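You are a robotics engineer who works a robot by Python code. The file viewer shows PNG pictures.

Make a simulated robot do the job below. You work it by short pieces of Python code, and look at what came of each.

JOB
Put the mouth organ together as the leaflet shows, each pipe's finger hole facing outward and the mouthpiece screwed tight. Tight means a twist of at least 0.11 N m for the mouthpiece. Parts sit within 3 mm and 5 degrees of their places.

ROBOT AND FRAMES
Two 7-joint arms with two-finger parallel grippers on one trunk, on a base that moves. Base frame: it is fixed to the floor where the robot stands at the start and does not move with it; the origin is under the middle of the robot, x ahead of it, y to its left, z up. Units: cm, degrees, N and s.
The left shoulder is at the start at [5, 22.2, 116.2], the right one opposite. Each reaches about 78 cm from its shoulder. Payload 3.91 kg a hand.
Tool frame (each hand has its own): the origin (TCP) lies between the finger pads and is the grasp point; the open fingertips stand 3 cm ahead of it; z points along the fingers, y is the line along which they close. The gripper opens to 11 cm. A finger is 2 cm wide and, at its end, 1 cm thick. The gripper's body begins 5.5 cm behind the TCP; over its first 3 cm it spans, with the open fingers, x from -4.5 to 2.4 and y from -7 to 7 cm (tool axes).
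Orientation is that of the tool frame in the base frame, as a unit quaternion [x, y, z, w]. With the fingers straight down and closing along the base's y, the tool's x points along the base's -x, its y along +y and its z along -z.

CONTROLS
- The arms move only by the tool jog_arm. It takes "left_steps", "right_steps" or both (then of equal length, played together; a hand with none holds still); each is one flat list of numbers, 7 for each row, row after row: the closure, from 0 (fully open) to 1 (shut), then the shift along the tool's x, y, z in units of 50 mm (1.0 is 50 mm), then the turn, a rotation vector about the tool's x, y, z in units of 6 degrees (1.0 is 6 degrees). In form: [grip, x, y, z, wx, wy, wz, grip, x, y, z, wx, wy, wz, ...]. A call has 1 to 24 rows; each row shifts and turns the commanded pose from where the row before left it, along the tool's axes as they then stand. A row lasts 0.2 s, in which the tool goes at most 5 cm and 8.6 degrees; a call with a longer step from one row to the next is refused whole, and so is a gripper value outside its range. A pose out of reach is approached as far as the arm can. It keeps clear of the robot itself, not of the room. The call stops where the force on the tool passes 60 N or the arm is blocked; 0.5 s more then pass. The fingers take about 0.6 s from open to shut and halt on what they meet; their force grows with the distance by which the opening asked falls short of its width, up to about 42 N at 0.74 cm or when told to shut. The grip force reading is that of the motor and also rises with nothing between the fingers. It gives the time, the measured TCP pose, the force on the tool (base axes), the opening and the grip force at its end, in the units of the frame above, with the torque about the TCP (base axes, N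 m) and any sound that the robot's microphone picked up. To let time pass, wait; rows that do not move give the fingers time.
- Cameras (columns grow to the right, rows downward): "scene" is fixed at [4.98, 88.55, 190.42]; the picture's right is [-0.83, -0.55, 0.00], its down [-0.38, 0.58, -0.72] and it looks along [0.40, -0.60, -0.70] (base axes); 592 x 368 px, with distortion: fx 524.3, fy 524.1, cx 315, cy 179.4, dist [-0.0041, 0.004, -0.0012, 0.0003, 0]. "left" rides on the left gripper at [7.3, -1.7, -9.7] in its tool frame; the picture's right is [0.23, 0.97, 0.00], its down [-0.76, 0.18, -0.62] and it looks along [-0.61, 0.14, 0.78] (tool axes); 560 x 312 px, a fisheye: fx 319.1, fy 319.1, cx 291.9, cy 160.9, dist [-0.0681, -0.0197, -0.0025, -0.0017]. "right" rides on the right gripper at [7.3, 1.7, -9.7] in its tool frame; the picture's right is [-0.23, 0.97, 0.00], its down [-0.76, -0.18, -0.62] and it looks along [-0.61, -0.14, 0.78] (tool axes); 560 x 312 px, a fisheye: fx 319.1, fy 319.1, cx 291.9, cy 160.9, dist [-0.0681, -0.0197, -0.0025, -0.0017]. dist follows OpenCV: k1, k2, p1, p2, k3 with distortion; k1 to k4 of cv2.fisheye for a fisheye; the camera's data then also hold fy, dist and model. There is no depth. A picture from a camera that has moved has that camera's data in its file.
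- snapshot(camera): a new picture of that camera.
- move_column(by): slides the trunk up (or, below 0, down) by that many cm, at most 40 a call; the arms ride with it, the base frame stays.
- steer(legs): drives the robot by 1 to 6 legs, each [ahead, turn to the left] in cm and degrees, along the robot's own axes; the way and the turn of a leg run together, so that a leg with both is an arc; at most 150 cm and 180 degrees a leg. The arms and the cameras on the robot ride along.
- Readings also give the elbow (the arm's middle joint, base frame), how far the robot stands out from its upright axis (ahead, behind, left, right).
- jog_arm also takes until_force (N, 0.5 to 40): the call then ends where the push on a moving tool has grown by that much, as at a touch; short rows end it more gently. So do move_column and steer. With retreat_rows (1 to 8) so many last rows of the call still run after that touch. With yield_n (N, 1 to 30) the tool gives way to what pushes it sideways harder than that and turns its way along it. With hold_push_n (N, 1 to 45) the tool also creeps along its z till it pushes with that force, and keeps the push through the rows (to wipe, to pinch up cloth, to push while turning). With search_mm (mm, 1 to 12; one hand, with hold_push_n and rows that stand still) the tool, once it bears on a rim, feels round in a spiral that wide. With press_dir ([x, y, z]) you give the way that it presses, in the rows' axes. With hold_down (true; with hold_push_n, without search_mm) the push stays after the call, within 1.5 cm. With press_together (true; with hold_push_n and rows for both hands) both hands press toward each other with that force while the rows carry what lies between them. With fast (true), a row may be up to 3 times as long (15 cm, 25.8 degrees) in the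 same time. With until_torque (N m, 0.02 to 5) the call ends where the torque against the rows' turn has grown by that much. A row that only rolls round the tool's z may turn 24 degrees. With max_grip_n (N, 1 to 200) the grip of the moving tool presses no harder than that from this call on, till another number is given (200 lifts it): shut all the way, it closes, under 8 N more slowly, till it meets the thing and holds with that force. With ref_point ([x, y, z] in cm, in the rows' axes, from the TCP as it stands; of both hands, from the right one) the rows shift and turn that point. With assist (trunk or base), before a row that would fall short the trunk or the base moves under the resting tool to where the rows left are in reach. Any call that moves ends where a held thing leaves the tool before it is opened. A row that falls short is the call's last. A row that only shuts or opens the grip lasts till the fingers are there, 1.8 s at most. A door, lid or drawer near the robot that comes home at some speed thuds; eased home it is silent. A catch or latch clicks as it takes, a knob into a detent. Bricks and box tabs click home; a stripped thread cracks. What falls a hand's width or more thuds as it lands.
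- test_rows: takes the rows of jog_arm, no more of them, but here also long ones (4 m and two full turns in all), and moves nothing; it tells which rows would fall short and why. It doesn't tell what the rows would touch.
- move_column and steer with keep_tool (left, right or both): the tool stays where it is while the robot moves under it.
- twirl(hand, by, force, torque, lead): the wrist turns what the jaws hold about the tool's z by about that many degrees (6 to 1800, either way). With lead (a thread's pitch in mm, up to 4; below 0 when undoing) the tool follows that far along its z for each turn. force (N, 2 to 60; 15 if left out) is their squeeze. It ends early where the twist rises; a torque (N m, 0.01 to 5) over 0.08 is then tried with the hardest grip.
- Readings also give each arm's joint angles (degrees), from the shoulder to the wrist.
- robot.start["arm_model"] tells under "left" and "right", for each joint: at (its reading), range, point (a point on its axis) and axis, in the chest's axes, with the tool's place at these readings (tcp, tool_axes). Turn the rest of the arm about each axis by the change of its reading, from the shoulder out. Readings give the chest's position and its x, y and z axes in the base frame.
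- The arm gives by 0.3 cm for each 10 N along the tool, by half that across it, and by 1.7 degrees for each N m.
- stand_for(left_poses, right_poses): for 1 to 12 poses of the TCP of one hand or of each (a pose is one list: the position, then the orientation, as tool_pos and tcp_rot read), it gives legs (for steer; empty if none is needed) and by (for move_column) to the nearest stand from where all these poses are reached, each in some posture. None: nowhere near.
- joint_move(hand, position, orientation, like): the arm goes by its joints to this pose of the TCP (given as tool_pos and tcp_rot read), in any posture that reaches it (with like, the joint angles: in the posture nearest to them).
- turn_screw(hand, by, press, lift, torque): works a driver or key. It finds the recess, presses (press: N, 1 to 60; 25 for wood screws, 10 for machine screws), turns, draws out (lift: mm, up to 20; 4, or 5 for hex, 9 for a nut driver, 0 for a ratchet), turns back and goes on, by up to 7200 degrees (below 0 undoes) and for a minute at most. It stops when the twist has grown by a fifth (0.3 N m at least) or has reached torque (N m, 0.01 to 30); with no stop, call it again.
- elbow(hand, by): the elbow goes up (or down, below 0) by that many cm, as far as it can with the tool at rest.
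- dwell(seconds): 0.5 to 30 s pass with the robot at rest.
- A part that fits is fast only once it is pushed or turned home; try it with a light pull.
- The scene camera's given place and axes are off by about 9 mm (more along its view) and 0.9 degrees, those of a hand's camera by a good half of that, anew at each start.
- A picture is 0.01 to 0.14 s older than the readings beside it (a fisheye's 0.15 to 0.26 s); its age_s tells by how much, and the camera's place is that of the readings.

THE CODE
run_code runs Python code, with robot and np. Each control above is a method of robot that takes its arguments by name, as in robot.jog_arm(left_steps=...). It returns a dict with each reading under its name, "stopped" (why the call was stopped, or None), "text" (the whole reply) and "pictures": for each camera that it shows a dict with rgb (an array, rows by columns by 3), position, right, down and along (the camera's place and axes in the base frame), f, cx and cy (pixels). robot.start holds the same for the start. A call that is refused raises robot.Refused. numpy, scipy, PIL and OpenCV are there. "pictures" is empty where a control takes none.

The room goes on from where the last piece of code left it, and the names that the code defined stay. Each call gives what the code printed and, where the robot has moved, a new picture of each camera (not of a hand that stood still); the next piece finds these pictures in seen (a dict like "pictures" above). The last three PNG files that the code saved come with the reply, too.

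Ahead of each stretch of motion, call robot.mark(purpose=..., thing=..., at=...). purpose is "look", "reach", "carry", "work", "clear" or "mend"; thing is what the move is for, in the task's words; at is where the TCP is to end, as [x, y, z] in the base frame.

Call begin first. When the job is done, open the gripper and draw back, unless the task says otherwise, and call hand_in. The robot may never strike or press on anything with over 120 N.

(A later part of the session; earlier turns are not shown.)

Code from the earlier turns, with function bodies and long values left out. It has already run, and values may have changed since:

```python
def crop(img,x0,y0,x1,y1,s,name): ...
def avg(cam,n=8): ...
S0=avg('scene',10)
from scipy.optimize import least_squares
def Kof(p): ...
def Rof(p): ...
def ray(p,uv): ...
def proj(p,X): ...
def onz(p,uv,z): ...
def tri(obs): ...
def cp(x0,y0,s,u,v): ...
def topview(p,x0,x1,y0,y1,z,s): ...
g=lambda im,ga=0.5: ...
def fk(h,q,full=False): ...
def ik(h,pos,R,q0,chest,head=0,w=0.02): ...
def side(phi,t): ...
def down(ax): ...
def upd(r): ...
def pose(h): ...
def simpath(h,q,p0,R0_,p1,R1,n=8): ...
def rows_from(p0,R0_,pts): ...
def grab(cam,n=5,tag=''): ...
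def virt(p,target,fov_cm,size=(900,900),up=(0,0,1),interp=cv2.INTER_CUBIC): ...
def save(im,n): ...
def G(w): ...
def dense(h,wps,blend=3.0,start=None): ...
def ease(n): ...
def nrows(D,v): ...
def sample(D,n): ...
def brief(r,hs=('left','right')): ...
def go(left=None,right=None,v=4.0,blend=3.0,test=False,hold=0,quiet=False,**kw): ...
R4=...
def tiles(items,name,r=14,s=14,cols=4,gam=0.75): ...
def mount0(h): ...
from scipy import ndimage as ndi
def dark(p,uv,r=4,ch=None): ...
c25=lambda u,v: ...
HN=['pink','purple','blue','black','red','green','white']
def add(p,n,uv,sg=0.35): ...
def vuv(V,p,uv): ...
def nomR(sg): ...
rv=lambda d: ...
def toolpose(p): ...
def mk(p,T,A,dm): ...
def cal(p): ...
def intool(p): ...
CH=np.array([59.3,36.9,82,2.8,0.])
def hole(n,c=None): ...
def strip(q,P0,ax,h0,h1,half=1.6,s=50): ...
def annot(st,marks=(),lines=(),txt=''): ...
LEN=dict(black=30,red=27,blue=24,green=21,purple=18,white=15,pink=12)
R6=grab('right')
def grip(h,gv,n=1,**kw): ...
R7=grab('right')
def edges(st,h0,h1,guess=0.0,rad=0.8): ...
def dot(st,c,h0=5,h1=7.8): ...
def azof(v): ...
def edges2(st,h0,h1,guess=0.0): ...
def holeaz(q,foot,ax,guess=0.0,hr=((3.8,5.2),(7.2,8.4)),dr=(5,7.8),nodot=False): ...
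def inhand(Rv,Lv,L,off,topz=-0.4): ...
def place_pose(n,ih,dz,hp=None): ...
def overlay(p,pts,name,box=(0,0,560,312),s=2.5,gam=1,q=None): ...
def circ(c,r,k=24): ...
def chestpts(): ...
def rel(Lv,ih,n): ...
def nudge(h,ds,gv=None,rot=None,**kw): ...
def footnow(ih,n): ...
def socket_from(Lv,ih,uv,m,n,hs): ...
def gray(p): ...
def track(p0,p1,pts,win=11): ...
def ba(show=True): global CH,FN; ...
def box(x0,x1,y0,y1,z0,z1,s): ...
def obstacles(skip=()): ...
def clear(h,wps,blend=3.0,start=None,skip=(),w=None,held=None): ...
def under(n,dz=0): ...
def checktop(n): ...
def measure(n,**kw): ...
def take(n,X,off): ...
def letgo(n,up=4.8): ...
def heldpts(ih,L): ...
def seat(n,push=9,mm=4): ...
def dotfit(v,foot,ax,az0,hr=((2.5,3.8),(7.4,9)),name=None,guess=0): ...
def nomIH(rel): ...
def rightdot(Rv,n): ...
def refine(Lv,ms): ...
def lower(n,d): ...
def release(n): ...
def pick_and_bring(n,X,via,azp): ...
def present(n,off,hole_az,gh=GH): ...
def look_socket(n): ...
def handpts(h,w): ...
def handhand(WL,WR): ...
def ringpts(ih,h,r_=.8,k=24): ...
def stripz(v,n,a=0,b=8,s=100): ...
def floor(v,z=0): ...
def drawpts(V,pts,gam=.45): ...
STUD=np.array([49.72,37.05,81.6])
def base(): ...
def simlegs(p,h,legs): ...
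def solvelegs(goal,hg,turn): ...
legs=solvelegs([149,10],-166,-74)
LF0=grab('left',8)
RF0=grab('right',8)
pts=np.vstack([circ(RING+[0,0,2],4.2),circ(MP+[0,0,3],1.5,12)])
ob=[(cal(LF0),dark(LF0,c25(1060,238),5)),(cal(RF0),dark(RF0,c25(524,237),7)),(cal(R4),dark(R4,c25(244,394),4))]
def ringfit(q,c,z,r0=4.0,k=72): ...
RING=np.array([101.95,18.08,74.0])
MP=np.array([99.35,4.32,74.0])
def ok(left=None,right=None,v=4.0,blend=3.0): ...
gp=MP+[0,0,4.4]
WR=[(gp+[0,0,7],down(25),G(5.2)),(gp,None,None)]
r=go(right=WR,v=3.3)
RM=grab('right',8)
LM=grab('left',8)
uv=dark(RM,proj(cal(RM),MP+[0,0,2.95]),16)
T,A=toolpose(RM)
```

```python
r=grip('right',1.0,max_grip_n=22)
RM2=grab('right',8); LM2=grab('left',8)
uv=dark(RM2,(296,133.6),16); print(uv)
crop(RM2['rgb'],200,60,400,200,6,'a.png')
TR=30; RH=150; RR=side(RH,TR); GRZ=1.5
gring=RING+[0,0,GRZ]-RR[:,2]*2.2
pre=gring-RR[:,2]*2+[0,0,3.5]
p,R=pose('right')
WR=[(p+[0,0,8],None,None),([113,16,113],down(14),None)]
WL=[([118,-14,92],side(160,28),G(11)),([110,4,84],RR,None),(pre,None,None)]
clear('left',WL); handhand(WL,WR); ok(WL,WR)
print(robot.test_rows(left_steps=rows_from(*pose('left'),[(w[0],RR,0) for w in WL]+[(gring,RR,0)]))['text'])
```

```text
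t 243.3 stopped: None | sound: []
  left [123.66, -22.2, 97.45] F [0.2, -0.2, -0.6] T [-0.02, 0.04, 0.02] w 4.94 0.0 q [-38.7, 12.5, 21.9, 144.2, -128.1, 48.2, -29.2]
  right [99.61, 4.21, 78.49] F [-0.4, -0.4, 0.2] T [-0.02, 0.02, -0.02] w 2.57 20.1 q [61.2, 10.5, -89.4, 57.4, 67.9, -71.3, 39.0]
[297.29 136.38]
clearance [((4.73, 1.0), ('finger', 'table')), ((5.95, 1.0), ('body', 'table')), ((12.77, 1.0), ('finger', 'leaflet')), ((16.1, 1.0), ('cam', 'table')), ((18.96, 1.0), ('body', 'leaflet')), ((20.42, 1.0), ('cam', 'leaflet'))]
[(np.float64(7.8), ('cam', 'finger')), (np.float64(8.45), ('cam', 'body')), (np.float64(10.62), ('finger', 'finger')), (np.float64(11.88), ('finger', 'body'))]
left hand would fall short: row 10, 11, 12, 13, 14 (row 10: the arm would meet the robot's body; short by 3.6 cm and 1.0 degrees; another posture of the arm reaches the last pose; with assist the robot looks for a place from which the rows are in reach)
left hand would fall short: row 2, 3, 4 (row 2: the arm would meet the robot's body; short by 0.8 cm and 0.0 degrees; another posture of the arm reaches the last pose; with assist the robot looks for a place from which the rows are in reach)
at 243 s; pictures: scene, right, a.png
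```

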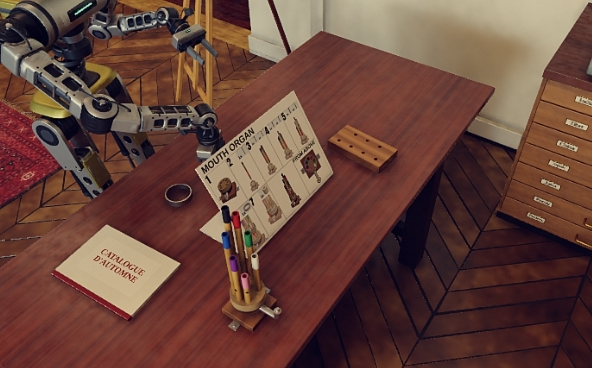

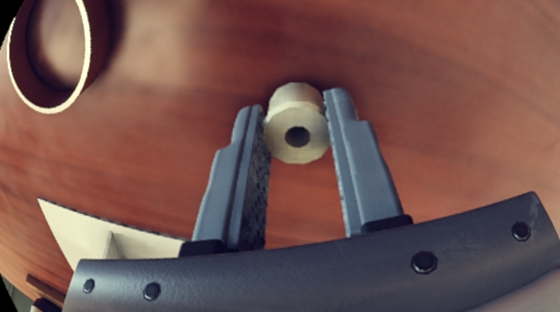

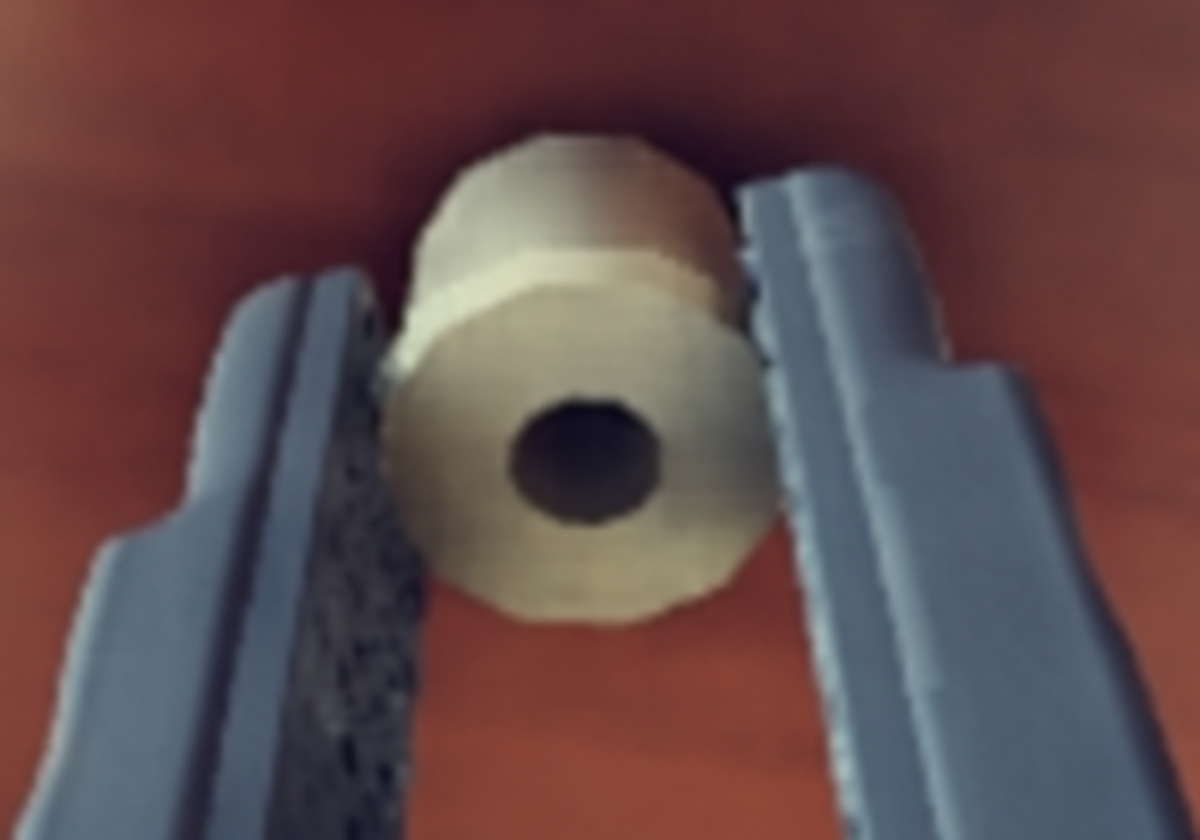

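```python
for RH_ in (120,135,165):
    RR_=side(RH_,TR); g_=RING+[0,0,GRZ]-RR_[:,2]*2.2
    for first in ([112,-16,92],[106,-14,92]):
        print(RH_,first,end=' '); ok([(first,side((RH_+170)/2,28),0),(g_-RR_[:,2]*2+[0,0,3.5],RR_,None),(g_,None,None)],WR)
```

```text
120 [112, -16, 92] every row is in reach
120 [106, -14, 92] every row is in reach
135 [112, -16, 92] every row is in reach
135 [106, -14, 92] every row is in reach
165 [112, -16, 92] left hand would fall short: row 7, 8, 9, 10, 11, 12, 13, 14 (row 7: the arm would meet the robot's body; short by 2.7 cm and 0.0 degrees; another posture of the arm reaches the last pose; with assist the robot looks for a place from which the rows are in reach)
165 [106, -14, 92] left hand would fall short: row 8, 9, 10, 11, 12, 13, 14, 15 (row 8: the arm would meet the robot's body; short by 1.8 cm and 0.0 degrees; another posture of the arm reaches the last pose; with assist the robot looks for a place from which the rows are in reach)
at 243 s; pictures: scene
```

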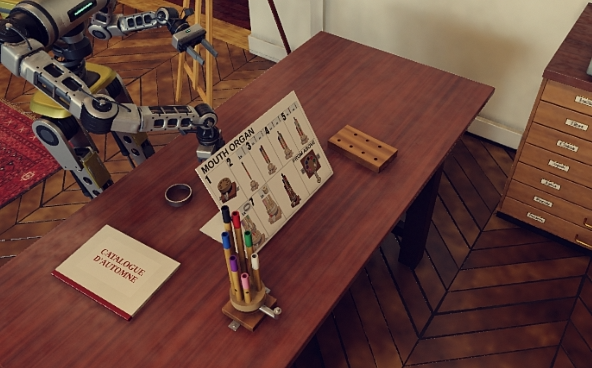

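```python
RH=135; RR=side(RH,TR)
gring=RING+[0,0,GRZ]-RR[:,2]*2.2; pre=gring-RR[:,2]*1.2+[0,0,2.8]
WL=[([118,-17,93],side(155,28),G(9)),([110,4,85],RR,0),(pre,None,None)]
clear('left',WL); assert handhand(WL,WR)>3; assert ok(WL,WR)
robot.mark(purpose='reach',thing='ring',at=gring.tolist())
r=go(left=WL,right=WR,v=3.4)
LG=grab('left',8); RG=grab('right',8)
overlay(LG,circ(RING+[0,0,2.03],3.87,48),'a.png')
print(ringfit(cal(LG),RING,76.03), dark(RG,(297,136),16))
```

```text
clearance [((3.63, 1.0), ('finger', 'table')), ((4.85, 1.0), ('body', 'table')), ((10.7, 1.0), ('finger', 'leaflet')), ((15.0, 1.0), ('cam', 'table')), ((15.68, 1.0), ('body', 'leaflet')), ((18.04, 1.0), ('cam', 'leaflet'))]
[(np.float64(7.8), ('cam', 'finger')), (np.float64(8.5), ('cam', 'body')), (np.float64(11.32), ('finger', 'finger')), (np.float64(12.35), ('finger', 'body'))]
every row is in reach
t 247.6 stopped: None | sound: []
  left [104.04, 15.95, 79.84] F [-0.8, 0.2, 0.6] T [-0.01, 0.0, -0.01] w 10.74 0.0 q [15.8, -4.4, -48.3, 71.4, -149.3, 27.5, -25.5]
  right [112.83, 16.33, 113.01] F [0.2, -0.5, 0.4] T [0.01, 0.0, -0.01] w 2.53 19.6 q [97.5, 44.8, -76.5, 122.6, 105.1, -102.6, 79.9]
   err left [ 0.01 -0.05 -0.16] [-0.11  0.17  0.04]
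   err right [-0.17  0.33  0.01] [-0.1  -0.13 -0.11]
(array([102.1 ,  18.09,   3.89]), np.float64(0.0048914360843885785), np.float64(0.32)) [297.07 136.34]
at 248 s; pictures: scene, right, left, a.png
```

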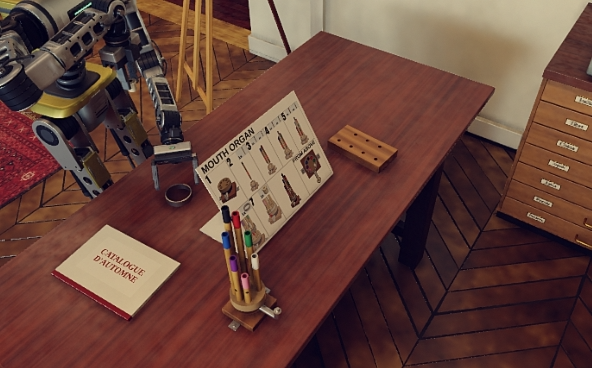

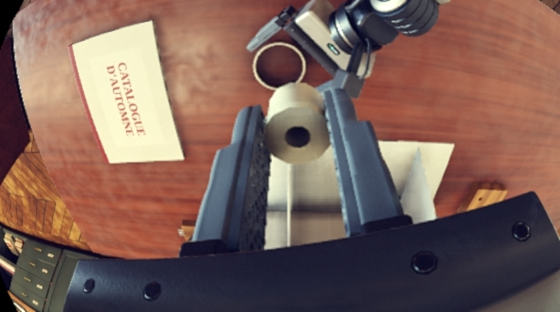

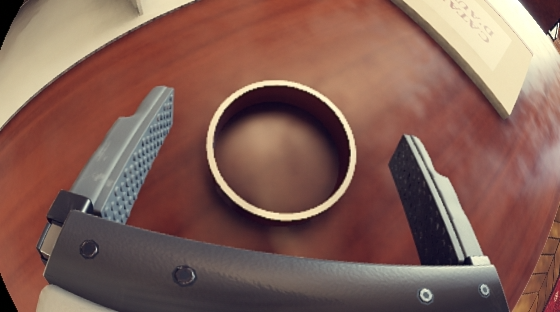

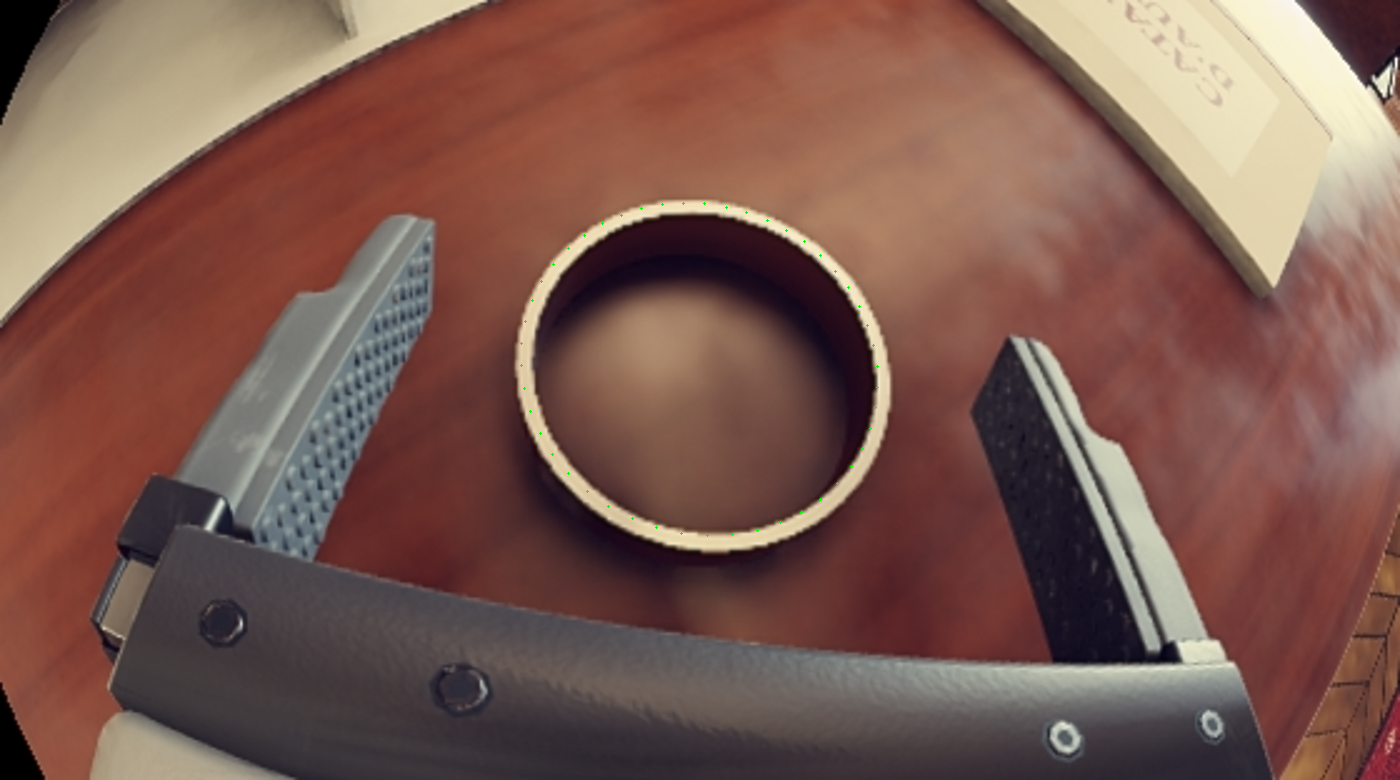

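```python
T,A=toolpose(LG); p,R=pose('left')
tg=np.array([102.1,18.09,74+GRZ+0.1])-RR[:,2]*2.1
r=go(left=[(p+(tg-T),RR,G(10))],v=1.2)
assert not r['stopped'] and abs(r['left_ft_force'][2])<4
LG1=grab('left',8); print(ringfit(cal(LG1),RING,76.03))
r=grip('left',1.0,max_grip_n=22)
LG2=grab('left',8); print(ringfit(cal(LG2),RING,76.03))
overlay(LG2,circ(RING+[0,0,2.03],3.89,48),'a.png')
```

```text
t 248.6 stopped: None | sound: []
  left [103.49, 16.74, 76.62] F [-0.4, -0.3, -0.7] T [0.0, 0.04, -0.01] w 10.12 0.1 q [19.8, -5.6, -53.6, 60.7, -143.1, 19.3, -26.8]
   err left [ 0.04 -0.05 -0.04] [ 0.19 -0.34  0.13]
(array([102.09,  18.01,   3.73]), np.float64(0.005534243495941338), np.float64(0.32))
t 249.9 stopped: None | sound: []
  left [103.48, 16.74, 76.59] F [-0.6, 0.2, -0.7] T [-0.02, -0.01, 0.0] w 8.03 19.0 q [19.9, -5.6, -53.6, 60.6, -142.9, 19.2, -26.9]
  right [112.82, 16.31, 112.99] F [-0.2, 0.9, 0.6] T [0.01, -0.01, 0.0] w 2.53 19.6 q [97.5, 44.7, -76.5, 122.6, 105.1, -102.6, 79.8]
(array([102.03,  18.13,   3.89]), np.float64(0.005489148771453234), np.float64(0.32))
at 250 s; pictures: scene, left, a.png
```

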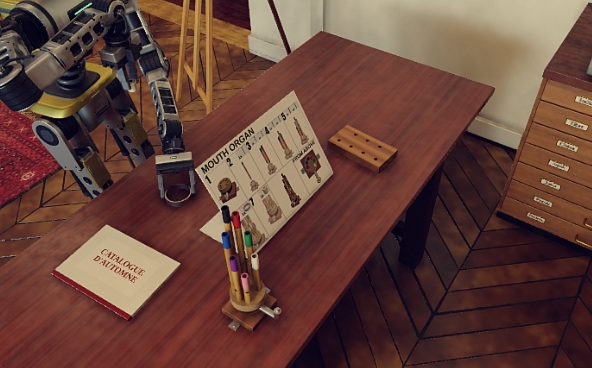

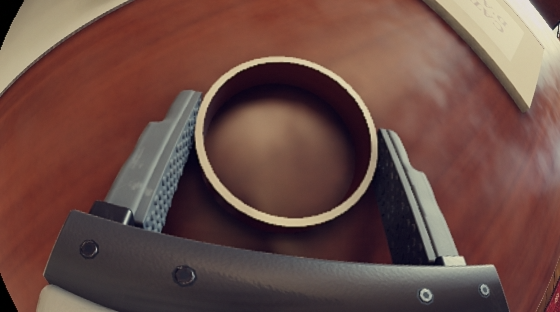

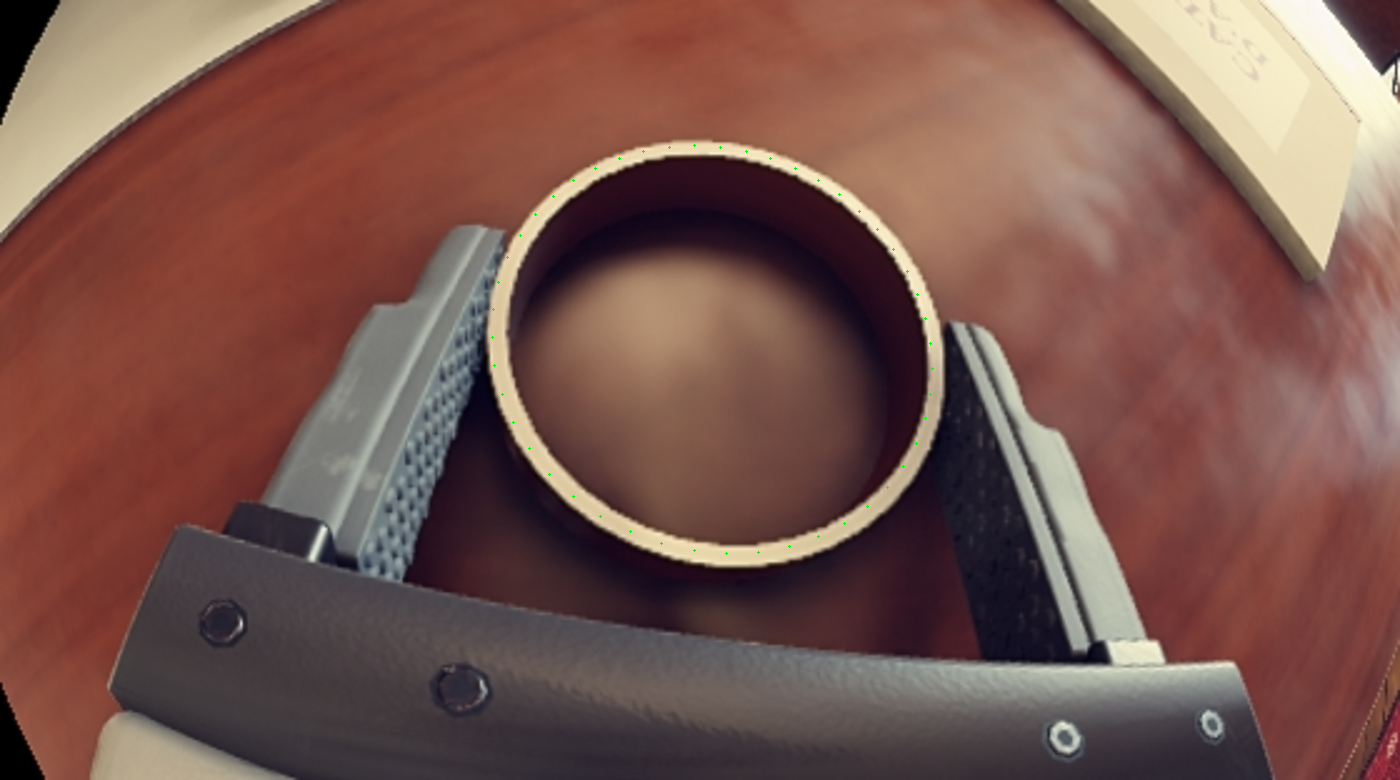

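```python
print(track(LG1,LG2,[(527,108),(555,48)])-[(527,108),(555,48)], LG1['age_s'],LG2['age_s'])
def ringpose(v,c0,n0,skip=None):
    q=intool(v); im=v['rgb'].mean(2); c=np.array(c0,float); nn=np.array(n0,float)
    for it in range(2):
        e1=np.cross(nn,[0,1,0]); e1/=np.linalg.norm(e1); e2=np.cross(nn,e1); rs=np.arange(3.45,4.35,.02); U=[]
        for a in np.linspace(0,2*np.pi,90,endpoint=False):
            uv=proj(q,c+np.outer(rs,np.cos(a)*e1+np.sin(a)*e2)); pr=ndi.map_coordinates(im,[uv[:,1],uv[:,0]],order=3)
            d=np.gradient(ndi.gaussian_filter1d(pr,1)); i,j=d.argmax(),d.argmin()
            if 0.24<rs[j]-rs[i]<0.38: U.append((uv[i]+uv[j])/2)
        D=ray(q,np.array(U))
        def f(x):
            m=rv([x[3],x[4],x[5]])@nn; t=((x[:3]-q['position'])@m)/(D@m); return np.r_[np.linalg.norm(q['position']+D*t[:,None]-x[:3],axis=1)-3.9,x[3:]*1e-3]
        s=least_squares(f,np.r_[c,0,0,0],loss='cauchy',f_scale=.02); c=s.x[:3]; nn=rv(s.x[3:])@nn
    print('ring top centre',c,'pitch %.2f roll %.2f'%(np.degrees(np.arctan2(-nn[2],nn[0])),np.degrees(nn[1])),len(U),np.abs(s.fun).mean().round(3)); return c,nn
T,A=toolpose(LG2); RC0=A.T@(np.array([102.03,18.13,76.03])-T); RN0=A.T@[0,0,1.]
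print(RC0,np.degrees(np.arctan2(-RN0[2],RN0[0])),np.degrees(RN0[1]))
RC,RN=ringpose(LG2,RC0,RN0)
bp,bh=base(); C=rv([0,0,bh]); toabs=lambda x: np.r_[bp,0]+C@np.array(x,float)
p,R=pose('left')
WL=[(p+[0,0,4],None,None),([110,-5,88],side(150,30),None),(toabs([38,20,95]),side(bh-25,30),None)]
clear('left',WL); handhand(WL,[(pose('right')[0],None,None)]); ok(WL)
```

```text
[[ 2.98 -1.64]
 [ 0.18 -2.11]] 0.243 0.241
[0.46 0.   2.01] 30.036495883288072 0.4077350992882698
ring top centre [0.44 0.02 2.05] pitch 29.98 roll 0.49 87 0.007
clearance [((0.21, 0.0), ('finger', 'table')), ((1.39, 0.0), ('body', 'table')), ((11.56, 0.0), ('cam', 'table')), ((12.99, 0.0), ('finger', 'leaflet')), ((14.63, 0.0), ('body', 'leaflet')), ((16.95, 0.0), ('cam', 'leaflet'))]
[(np.float64(13.98), ('cam', 'finger')), (np.float64(16.94), ('body', 'finger')), (np.float64(19.72), ('cam', 'body')), (np.float64(22.16), ('body', 'body'))]
every row is in reach
at 250 s; pictures: scene
```

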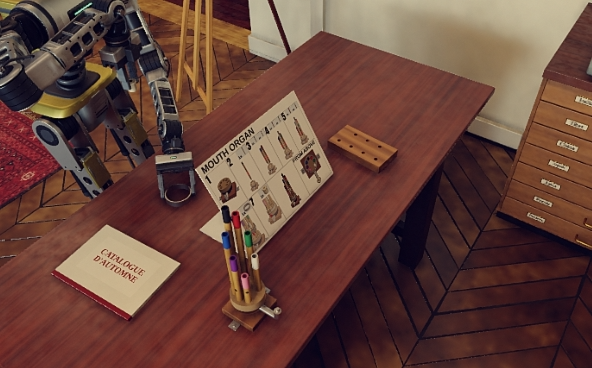

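```python
robot.mark(purpose='carry',thing='ring',at=[57.3,37.5,84.4])
r=go(left=WL,v=3.2,hold=1); print(r['stands out'],r['left_elbow'],r['right_elbow'])
LG3=grab('left',6); ringpose(LG3,RC,RN)
print(base())
```

```text
t 253.5 stopped: None | sound: []
  left [117.11, -18.16, 95.18] F [0.1, 0.0, -0.2] T [-0.01, -0.03, -0.01] w 8.02 19.4 q [-22.0, 33.4, -2.8, 137.0, -151.2, 47.1, 2.2]
   err left [0.15 0.08 0.18] [-0.06  0.04 -0.01]
[42.8, 29.3, 45.4, 48.2] [160.94, -26.56, 97.88] [112.77, 44.25, 124.96]
ring top centre [0.44 0.02 2.05] pitch 30.04 roll 0.49 83 0.007
(array([149.18,  10.16]), np.float64(-166.34870588978163))
at 253 s; pictures: scene, left
```

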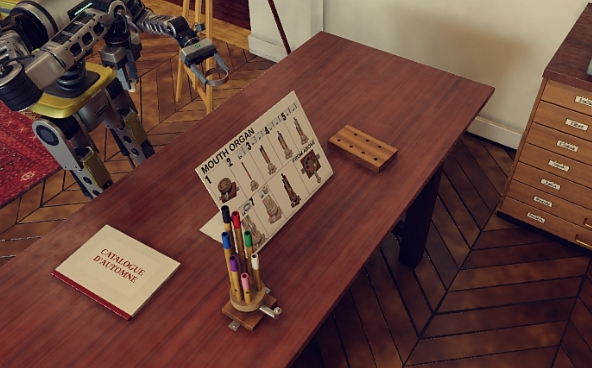

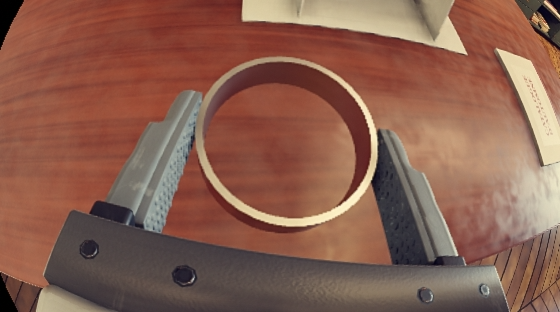

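```python
WR=[(toabs([33,-3,108]),down(bh+200),None)]
assert handhand([(pose('left')[0],None,None)],WR)>3; assert ok(right=WR)
r=go(right=WR,v=3.5); print(r['stands out'])
legs=[[-24,-104],[84,0]]
print(simlegs(*base(),legs)[49::50])
r=upd(robot.steer(legs=legs)); brief(r); print(base())
```

```text
[(np.float64(15.93), ('cam', 'body')), (np.float64(16.12), ('body', 'body')), (np.float64(16.76), ('body', 'finger')), (np.float64(20.6), ('finger', 'body'))]
every row is in reach
t 255.0 stopped: None | sound: []
  right [116.43, 5.12, 107.97] F [-0.4, 0.5, -0.3] T [0.01, -0.05, 0.02] w 2.53 20.4 q [92.3, 21.7, -81.8, 115.8, 96.0, -97.3, 74.4]
   err right [ 0.04 -0.17 -0.03] [ 0.03 -0.11  0.18]
[42.9, 29.3, 45.4, 37.0]
[[ 165.51   -2.76 -270.35]
 [ 166.02   81.24 -270.35]]
t 263.8 stopped: None | sound: ['cut short: leg 1']
  left [148.68, 119.4, 95.18] F [-0.5, 0.3, -0.4] T [-0.02, 0.01, 0.01] w 8.02 19.4 q [-21.9, 33.2, -2.9, 137.0, -151.4, 47.4, 2.2]
  right [171.17, 113.92, 107.93] F [1.3, 0.9, 0.2] T [-0.03, 0.0, 0.0] w 2.53 19.8 q [92.3, 21.7, -81.8, 115.9, 96.0, -97.4, 74.5]
(array([167.56,  81.24]), np.float64(88.6763058676145))
at 264 s; pictures: scene, right, left
```

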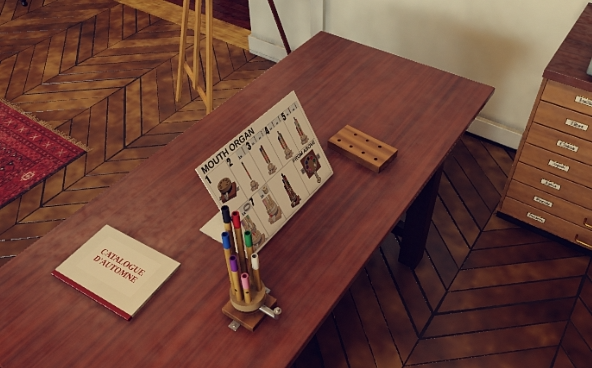

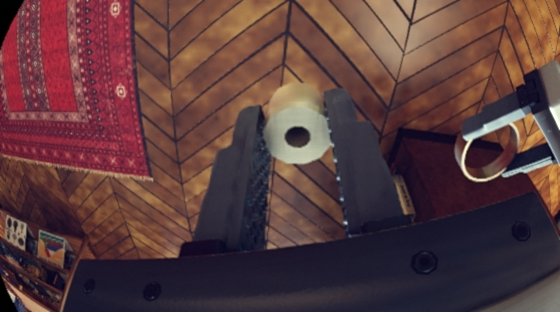

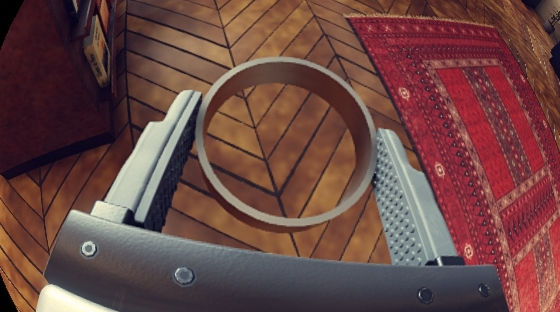

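```python
legs=[[65.5,91.3],[90,0],[70,90]]
print(simlegs(*base(),legs)[49::50])
r=upd(robot.steer(legs=legs)); brief(r); print(base())
La=grab('left'); Ra=grab('right'); ringpose(La,RC,RN)
```

```text
[[126.48 123.3  179.98]
 [ 36.48 123.33 179.98]
 [ -8.1   78.79 269.98]]
t 276.6 stopped: None | sound: ['cut short: leg 1, 3']
  left [14.88, 35.1, 95.23] F [0.1, 0.0, -0.9] T [0.02, 0.02, 0.01] w 8.02 19.7 q [-22.0, 33.3, -2.8, 137.0, -151.3, 47.3, 2.1]
  right [-8.03, 38.89, 107.87] F [0.1, -0.1, 0.0] T [0.01, 0.0, -0.02] w 2.53 20.1 q [92.3, 21.7, -81.7, 115.9, 95.9, -97.4, 74.6]
(array([-6.84, 72.  ]), np.float64(-87.04804113286178))
ring top centre [0.44 0.02 2.05] pitch 29.93 roll 0.49 82 0.007
at 277 s; pictures: scene, right, left
```

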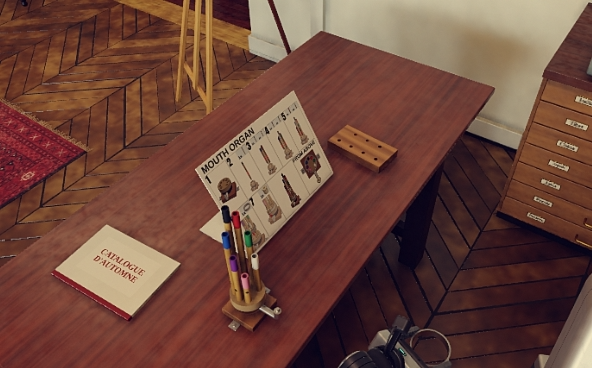

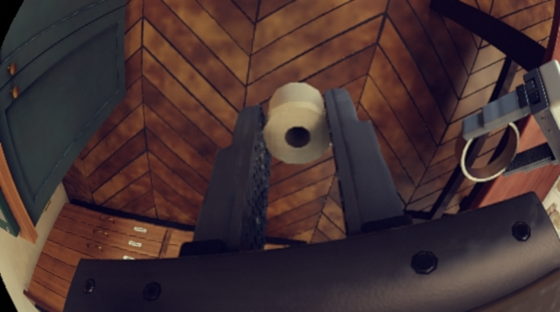

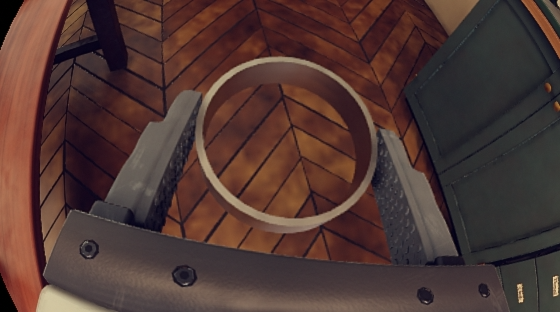

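```python
legs=solvelegs([7,44],-5,82); tr=simlegs(*base(),legs); print(legs)
for relp,rad in (((39.7,19.2),5.5),((33,-3),8),((33,-31),7)):
    print(min(np.linalg.norm(t[:2]+rv([0,0,t[2]])[:2,:2]@relp-CH[:2])-rad-3.6 for t in tr))
r=upd(robot.steer(legs=legs)); brief(r); print(base())
La=grab('left'); Ra=grab('right')
def tops(): return np.array([hole(k)+[0,0,LEN[k]-2] for k in HN])
overlay(La,np.vstack([circ(t,.8,10) for t in tops()]+[circ(CH[:3],4.45,30)]),'a.png'); overlay(Ra,np.vstack([circ(t,.8,10) for t in tops()]+[circ(CH[:3],4.45,30),STUD]),'b.png')
```

```text
[[14.4, 0], [20.6, 82.0]]
6.061901246456836
7.906152474046044
23.931963663108
t 281.5 stopped: None | sound: []
  left [46.62, 60.86, 95.27] F [0.2, 0.2, -0.1] T [0.0, 0.04, 0.0] w 8.02 20.1 q [-22.1, 33.3, -2.8, 137.0, -151.1, 47.2, 2.0]
  right [39.77, 38.47, 107.94] F [0.1, -0.7, -0.5] T [-0.04, -0.03, -0.01] w 2.53 19.5 q [92.2, 21.7, -81.7, 116.0, 95.9, -97.4, 74.6]
(array([ 7.2 , 44.03]), np.float64(-4.766972536380974))
at 282 s; pictures: scene, right, left, a.png, b.png
```

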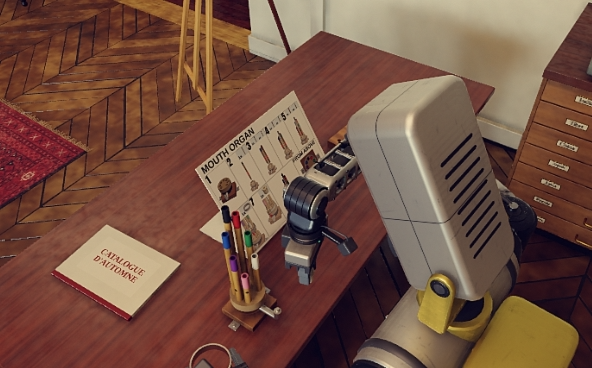

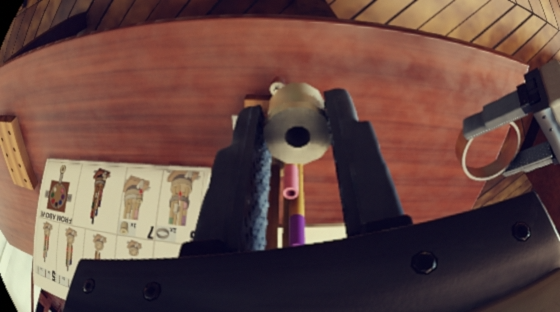

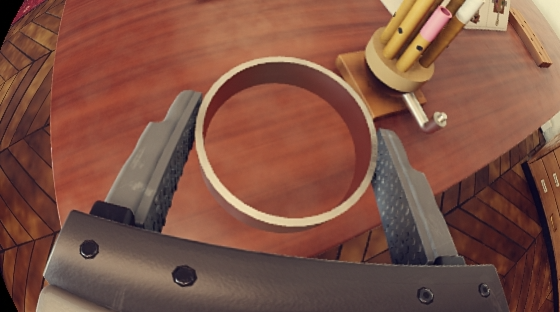

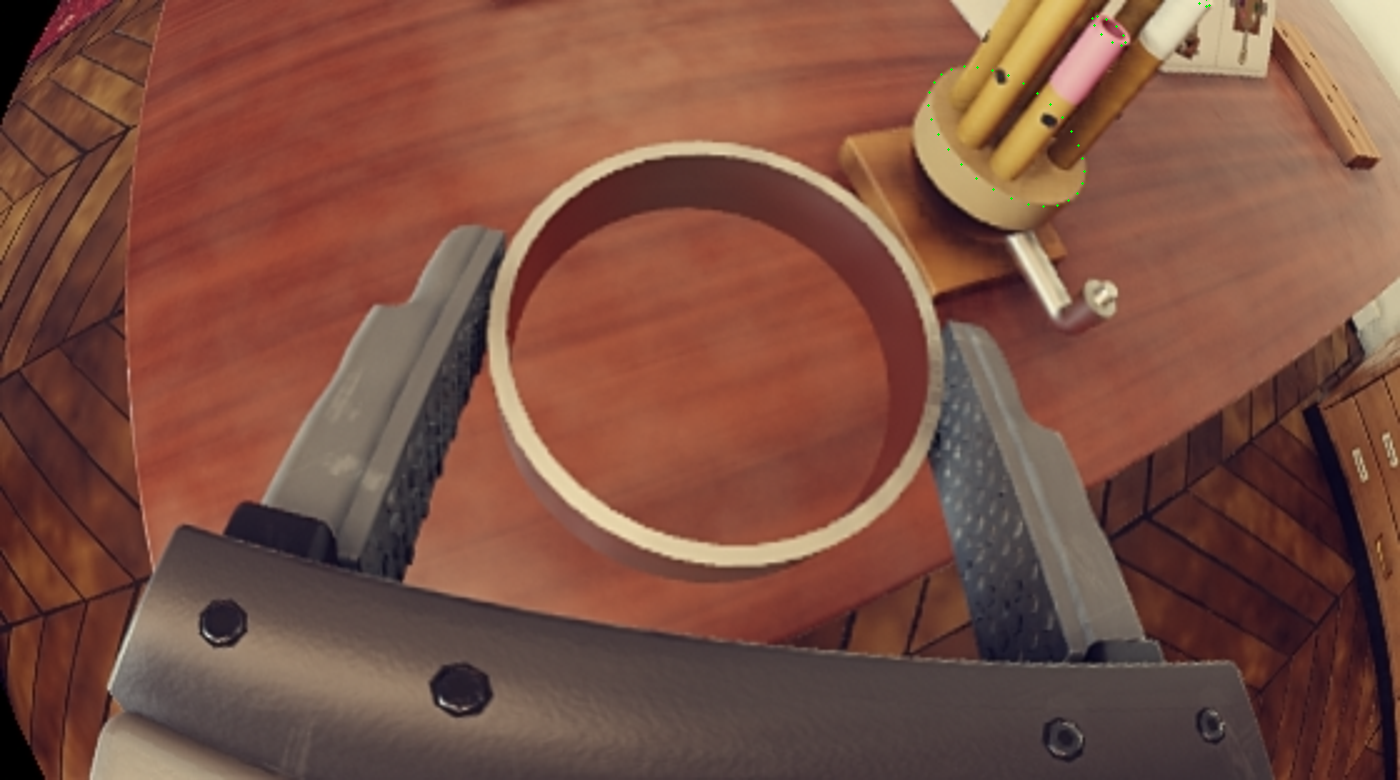

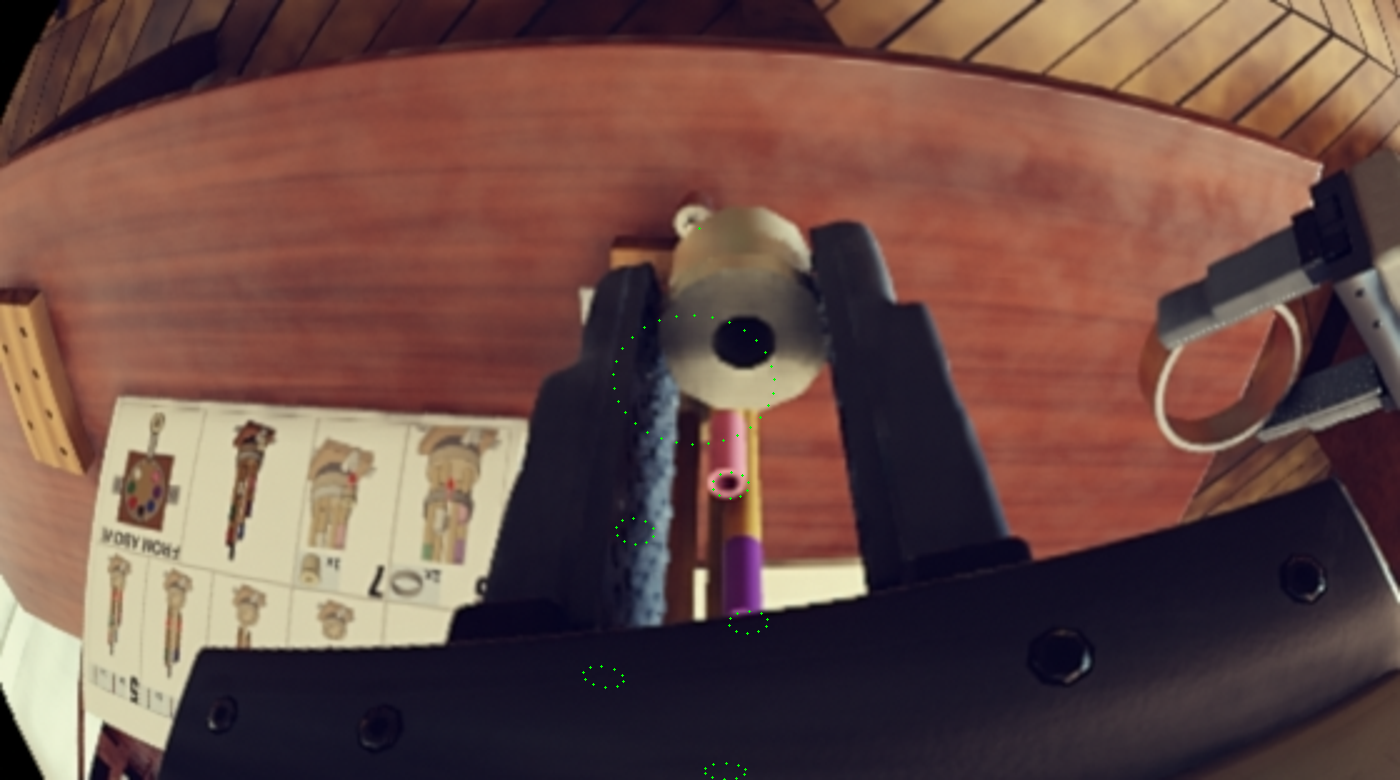

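```python
LY=grab('left',12)
save(np.hstack([stripz(LY,k,-1,7) for k in ('pink','purple','blue')]),'c.png')
RC,RN=ringpose(LY,RC,RN)
def ring_pose(c,zb,phi=-20):
    y=np.array([0,1.,0]); y=y-RN*(y@RN); y/=np.linalg.norm(y)
    Y=side(phi,0)[:,1]; Z=np.array([0,0,1.])
    R=np.c_[Z,Y,np.cross(Z,Y)]@np.c_[RN,y,np.cross(RN,y)].T
    return np.r_[c[0],c[1],zb+2.03]-R@RC,R
pp,Rp=ring_pose(CH[:2]+[0.4,0],CH[2]+28+0.9)
e1=np.cross(RN,[0,1,0]); e1/=np.linalg.norm(e1); e2=np.cross(RN,e1); aa=np.linspace(0,2*np.pi,60,endpoint=False)
RINGP=np.vstack([RC-RN*h+r_*(np.outer(np.cos(aa),e1)+np.outer(np.sin(aa),e2)) for h in (0,2.03) for r_ in (3.75,4.05)])
WL=[([56,56,106],None,None),([58,48,pp[2]+1.5],Rp,None),(pp+[0,0,1.2],None,None),(pp,None,None)]
WR=[([42,20,109],down(215),None),([50,12,110],down(235),None)]
clear('left',WL,held=RINGP,w=8.05); clear('right',WR); hh=handhand(WL,WR); o1=ok(WL,WR)
p2,_=ring_pose(CH[:2],CH[2])
clear('left',[(p2,Rp,None)],start=(ring_pose(CH[:2],CH[2]+29)[0],Rp),held=RINGP,w=8.05); ok(WL+[(p2,None,None)],WR)
if o1 and hh>4:
    robot.mark(purpose='carry',thing='ring',at=p2.tolist())
    r=go(left=WL,right=WR,v=3.0,hold=1); print(r['left_elbow'],r['right_elbow'])
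    LK=grab('left',8); RK=grab('right'); SK=grab('scene')
    overlay(LK,np.vstack([circ(t,.8,16) for t in tops()]),'a.png',box=(170,40,410,260),s=5)
```

```text
ring top centre [0.44 0.02 2.05] pitch 29.98 roll 0.43 88 0.007
clearance [((0.8, 1.0), ('held', 'black')), ((2.66, 0.87), ('finger', 'black')), ((3.8, 1.0), ('held', 'red')), ((4.14, 1.0), ('finger', 'red')), ((5.89, 0.61), ('held', 'blue')), ((6.23, 0.6), ('finger', 'blue'))]
clearance [((12.55, 0.0), ('body', 'green')), ((14.28, 0.07), ('body', 'red')), ((14.46, 0.13), ('finger', 'white')), ((15.2, 0.01), ('finger', 'pink')), ((15.33, 0.0), ('body', 'blue')), ((15.52, 0.0), ('body', 'purple'))]
[(np.float64(13.29), ('body', 'body')), (np.float64(15.76), ('cam', 'body')), (np.float64(16.66), ('body', 'finger')), (np.float64(18.13), ('finger', 'body'))]
every row is in reach
clearance [((-0.1, 1.0), ('held', 'chest')), ((0.13, 1.0), ('held', 'black')), ((0.13, 1.0), ('held', 'blue')), ((0.13, 1.0), ('held', 'green')), ((0.13, 1.0), ('held', 'pink')), ((0.13, 1.0), ('held', 'purple'))]
left hand would fall short: row 17, 18 (row 17: joint 3, 5 at its end (1 is at the shoulder); short by 1.1 cm and 1.0 degrees; another posture of the arm reaches the last pose; with assist the robot looks for a place from which the rows are in reach)
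t 285.0 stopped: None | sound: []
  left [57.82, 37.59, 113.32] F [0.5, 0.2, -0.2] T [0.01, 0.04, -0.02] w 8.02 19.5 q [63.1, 13.3, -60.5, 111.7, -163.8, 90.0, 56.3]
  right [50.21, 11.98, 109.97] F [-0.6, 0.4, -0.3] T [-0.01, 0.0, -0.02] w 2.53 19.8 q [89.8, 55.9, -76.0, 97.9, 91.7, -103.4, -17.6]
   err left [ 0.2  -0.02 -0.06] [0.03 0.05 0.22]
   err right [ 0.21 -0.02 -0.03] [ 0.11 -0.2   0.03]
[40.95, 68.77, 109.26] [26.81, -3.53, 122.53]
at 285 s; pictures: scene, right, left, c.png, a.png
```

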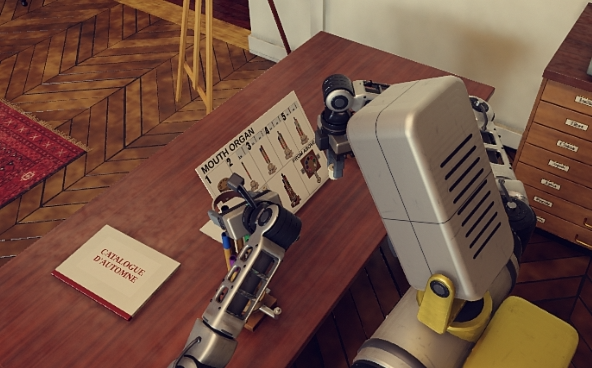

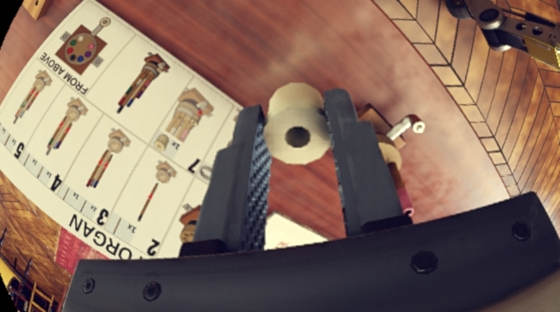

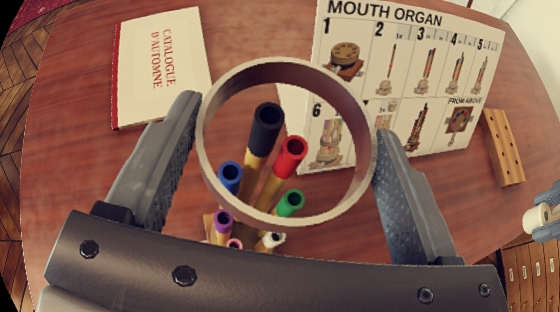

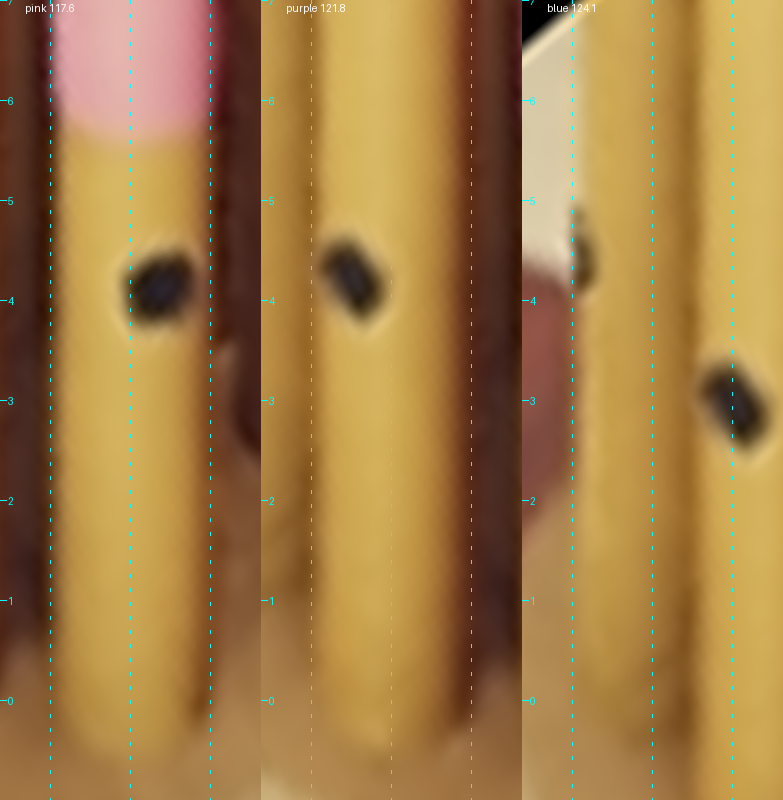

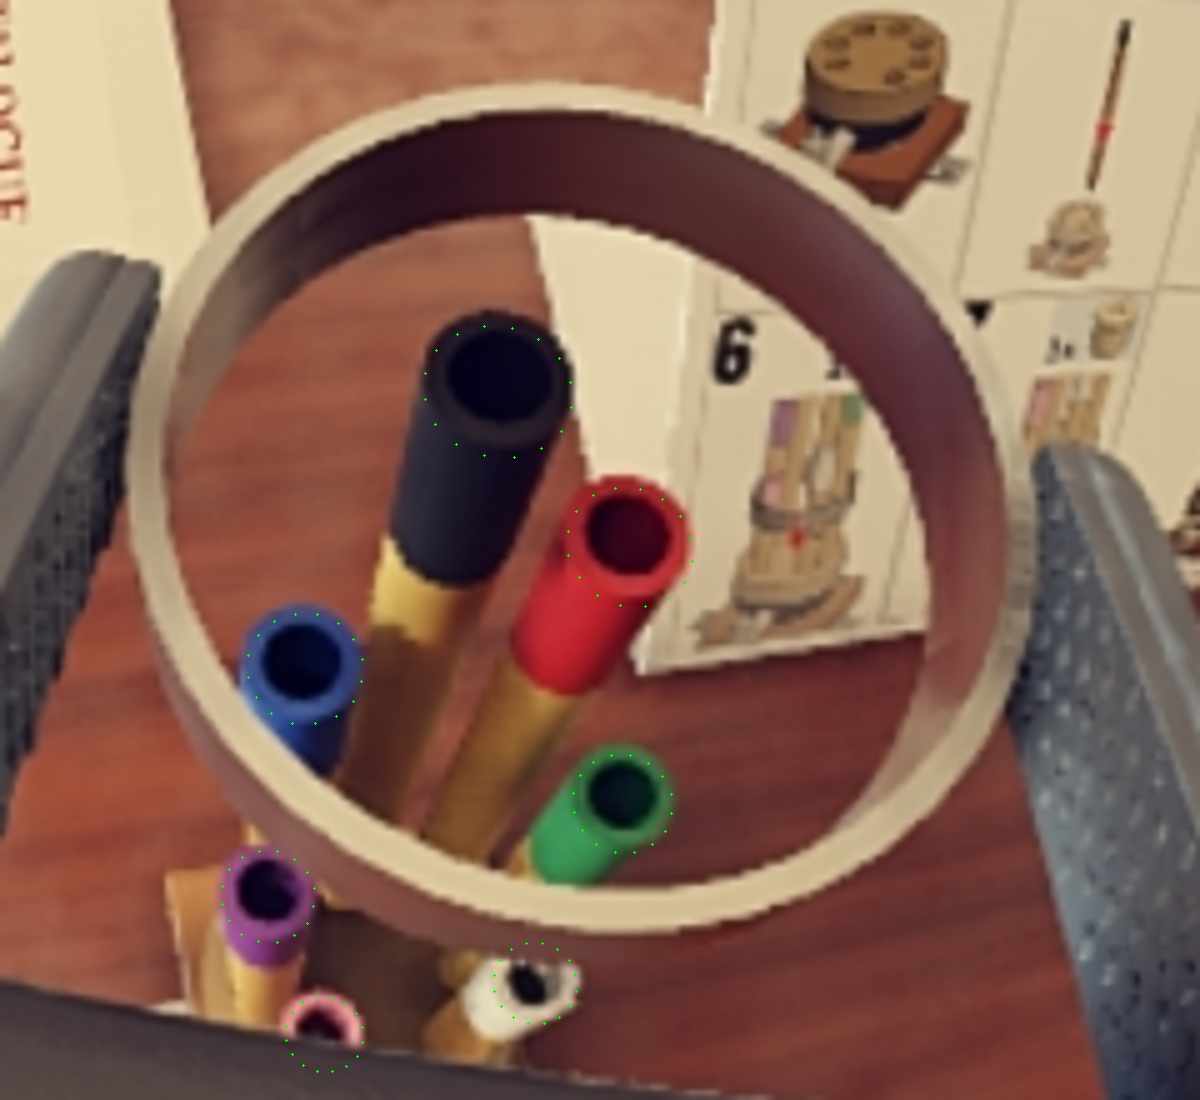

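```python
L1=grab('left',6); S1=grab('scene',4); R1=grab('right',4)
crop(L1['rgb'],0,0,560,312,2.5,'a.png')
crop(S1['rgb'],100,40,400,300,4,'b.png')
crop(R1['rgb'],0,0,560,312,2,'c.png')
c,n=ringpose(L1,RC,RN)
print(HN); print(proj(cal(L1),tops()))
print(pose('left'))
```

```text
ring top centre [0.43 0.02 2.06] pitch 29.99 roll 0.48 64 0.006
['pink', 'purple', 'blue', 'black', 'red', 'green', 'white']
[[234.42 246.37]
 [223.13 218.82]
 [230.55 173.19]
 [269.24 117.6 ]
 [295.63 148.81]
 [294.11 200.18]
 [276.6  236.19]]
(array([ 57.82,  37.59, 113.32]), array([[ 0.47, -0.34,  0.81],
       [-0.16, -0.94, -0.3 ],
       [ 0.87,  0.01, -0.5 ]]))
at 285 s; pictures: a.png, b.png, c.png
```

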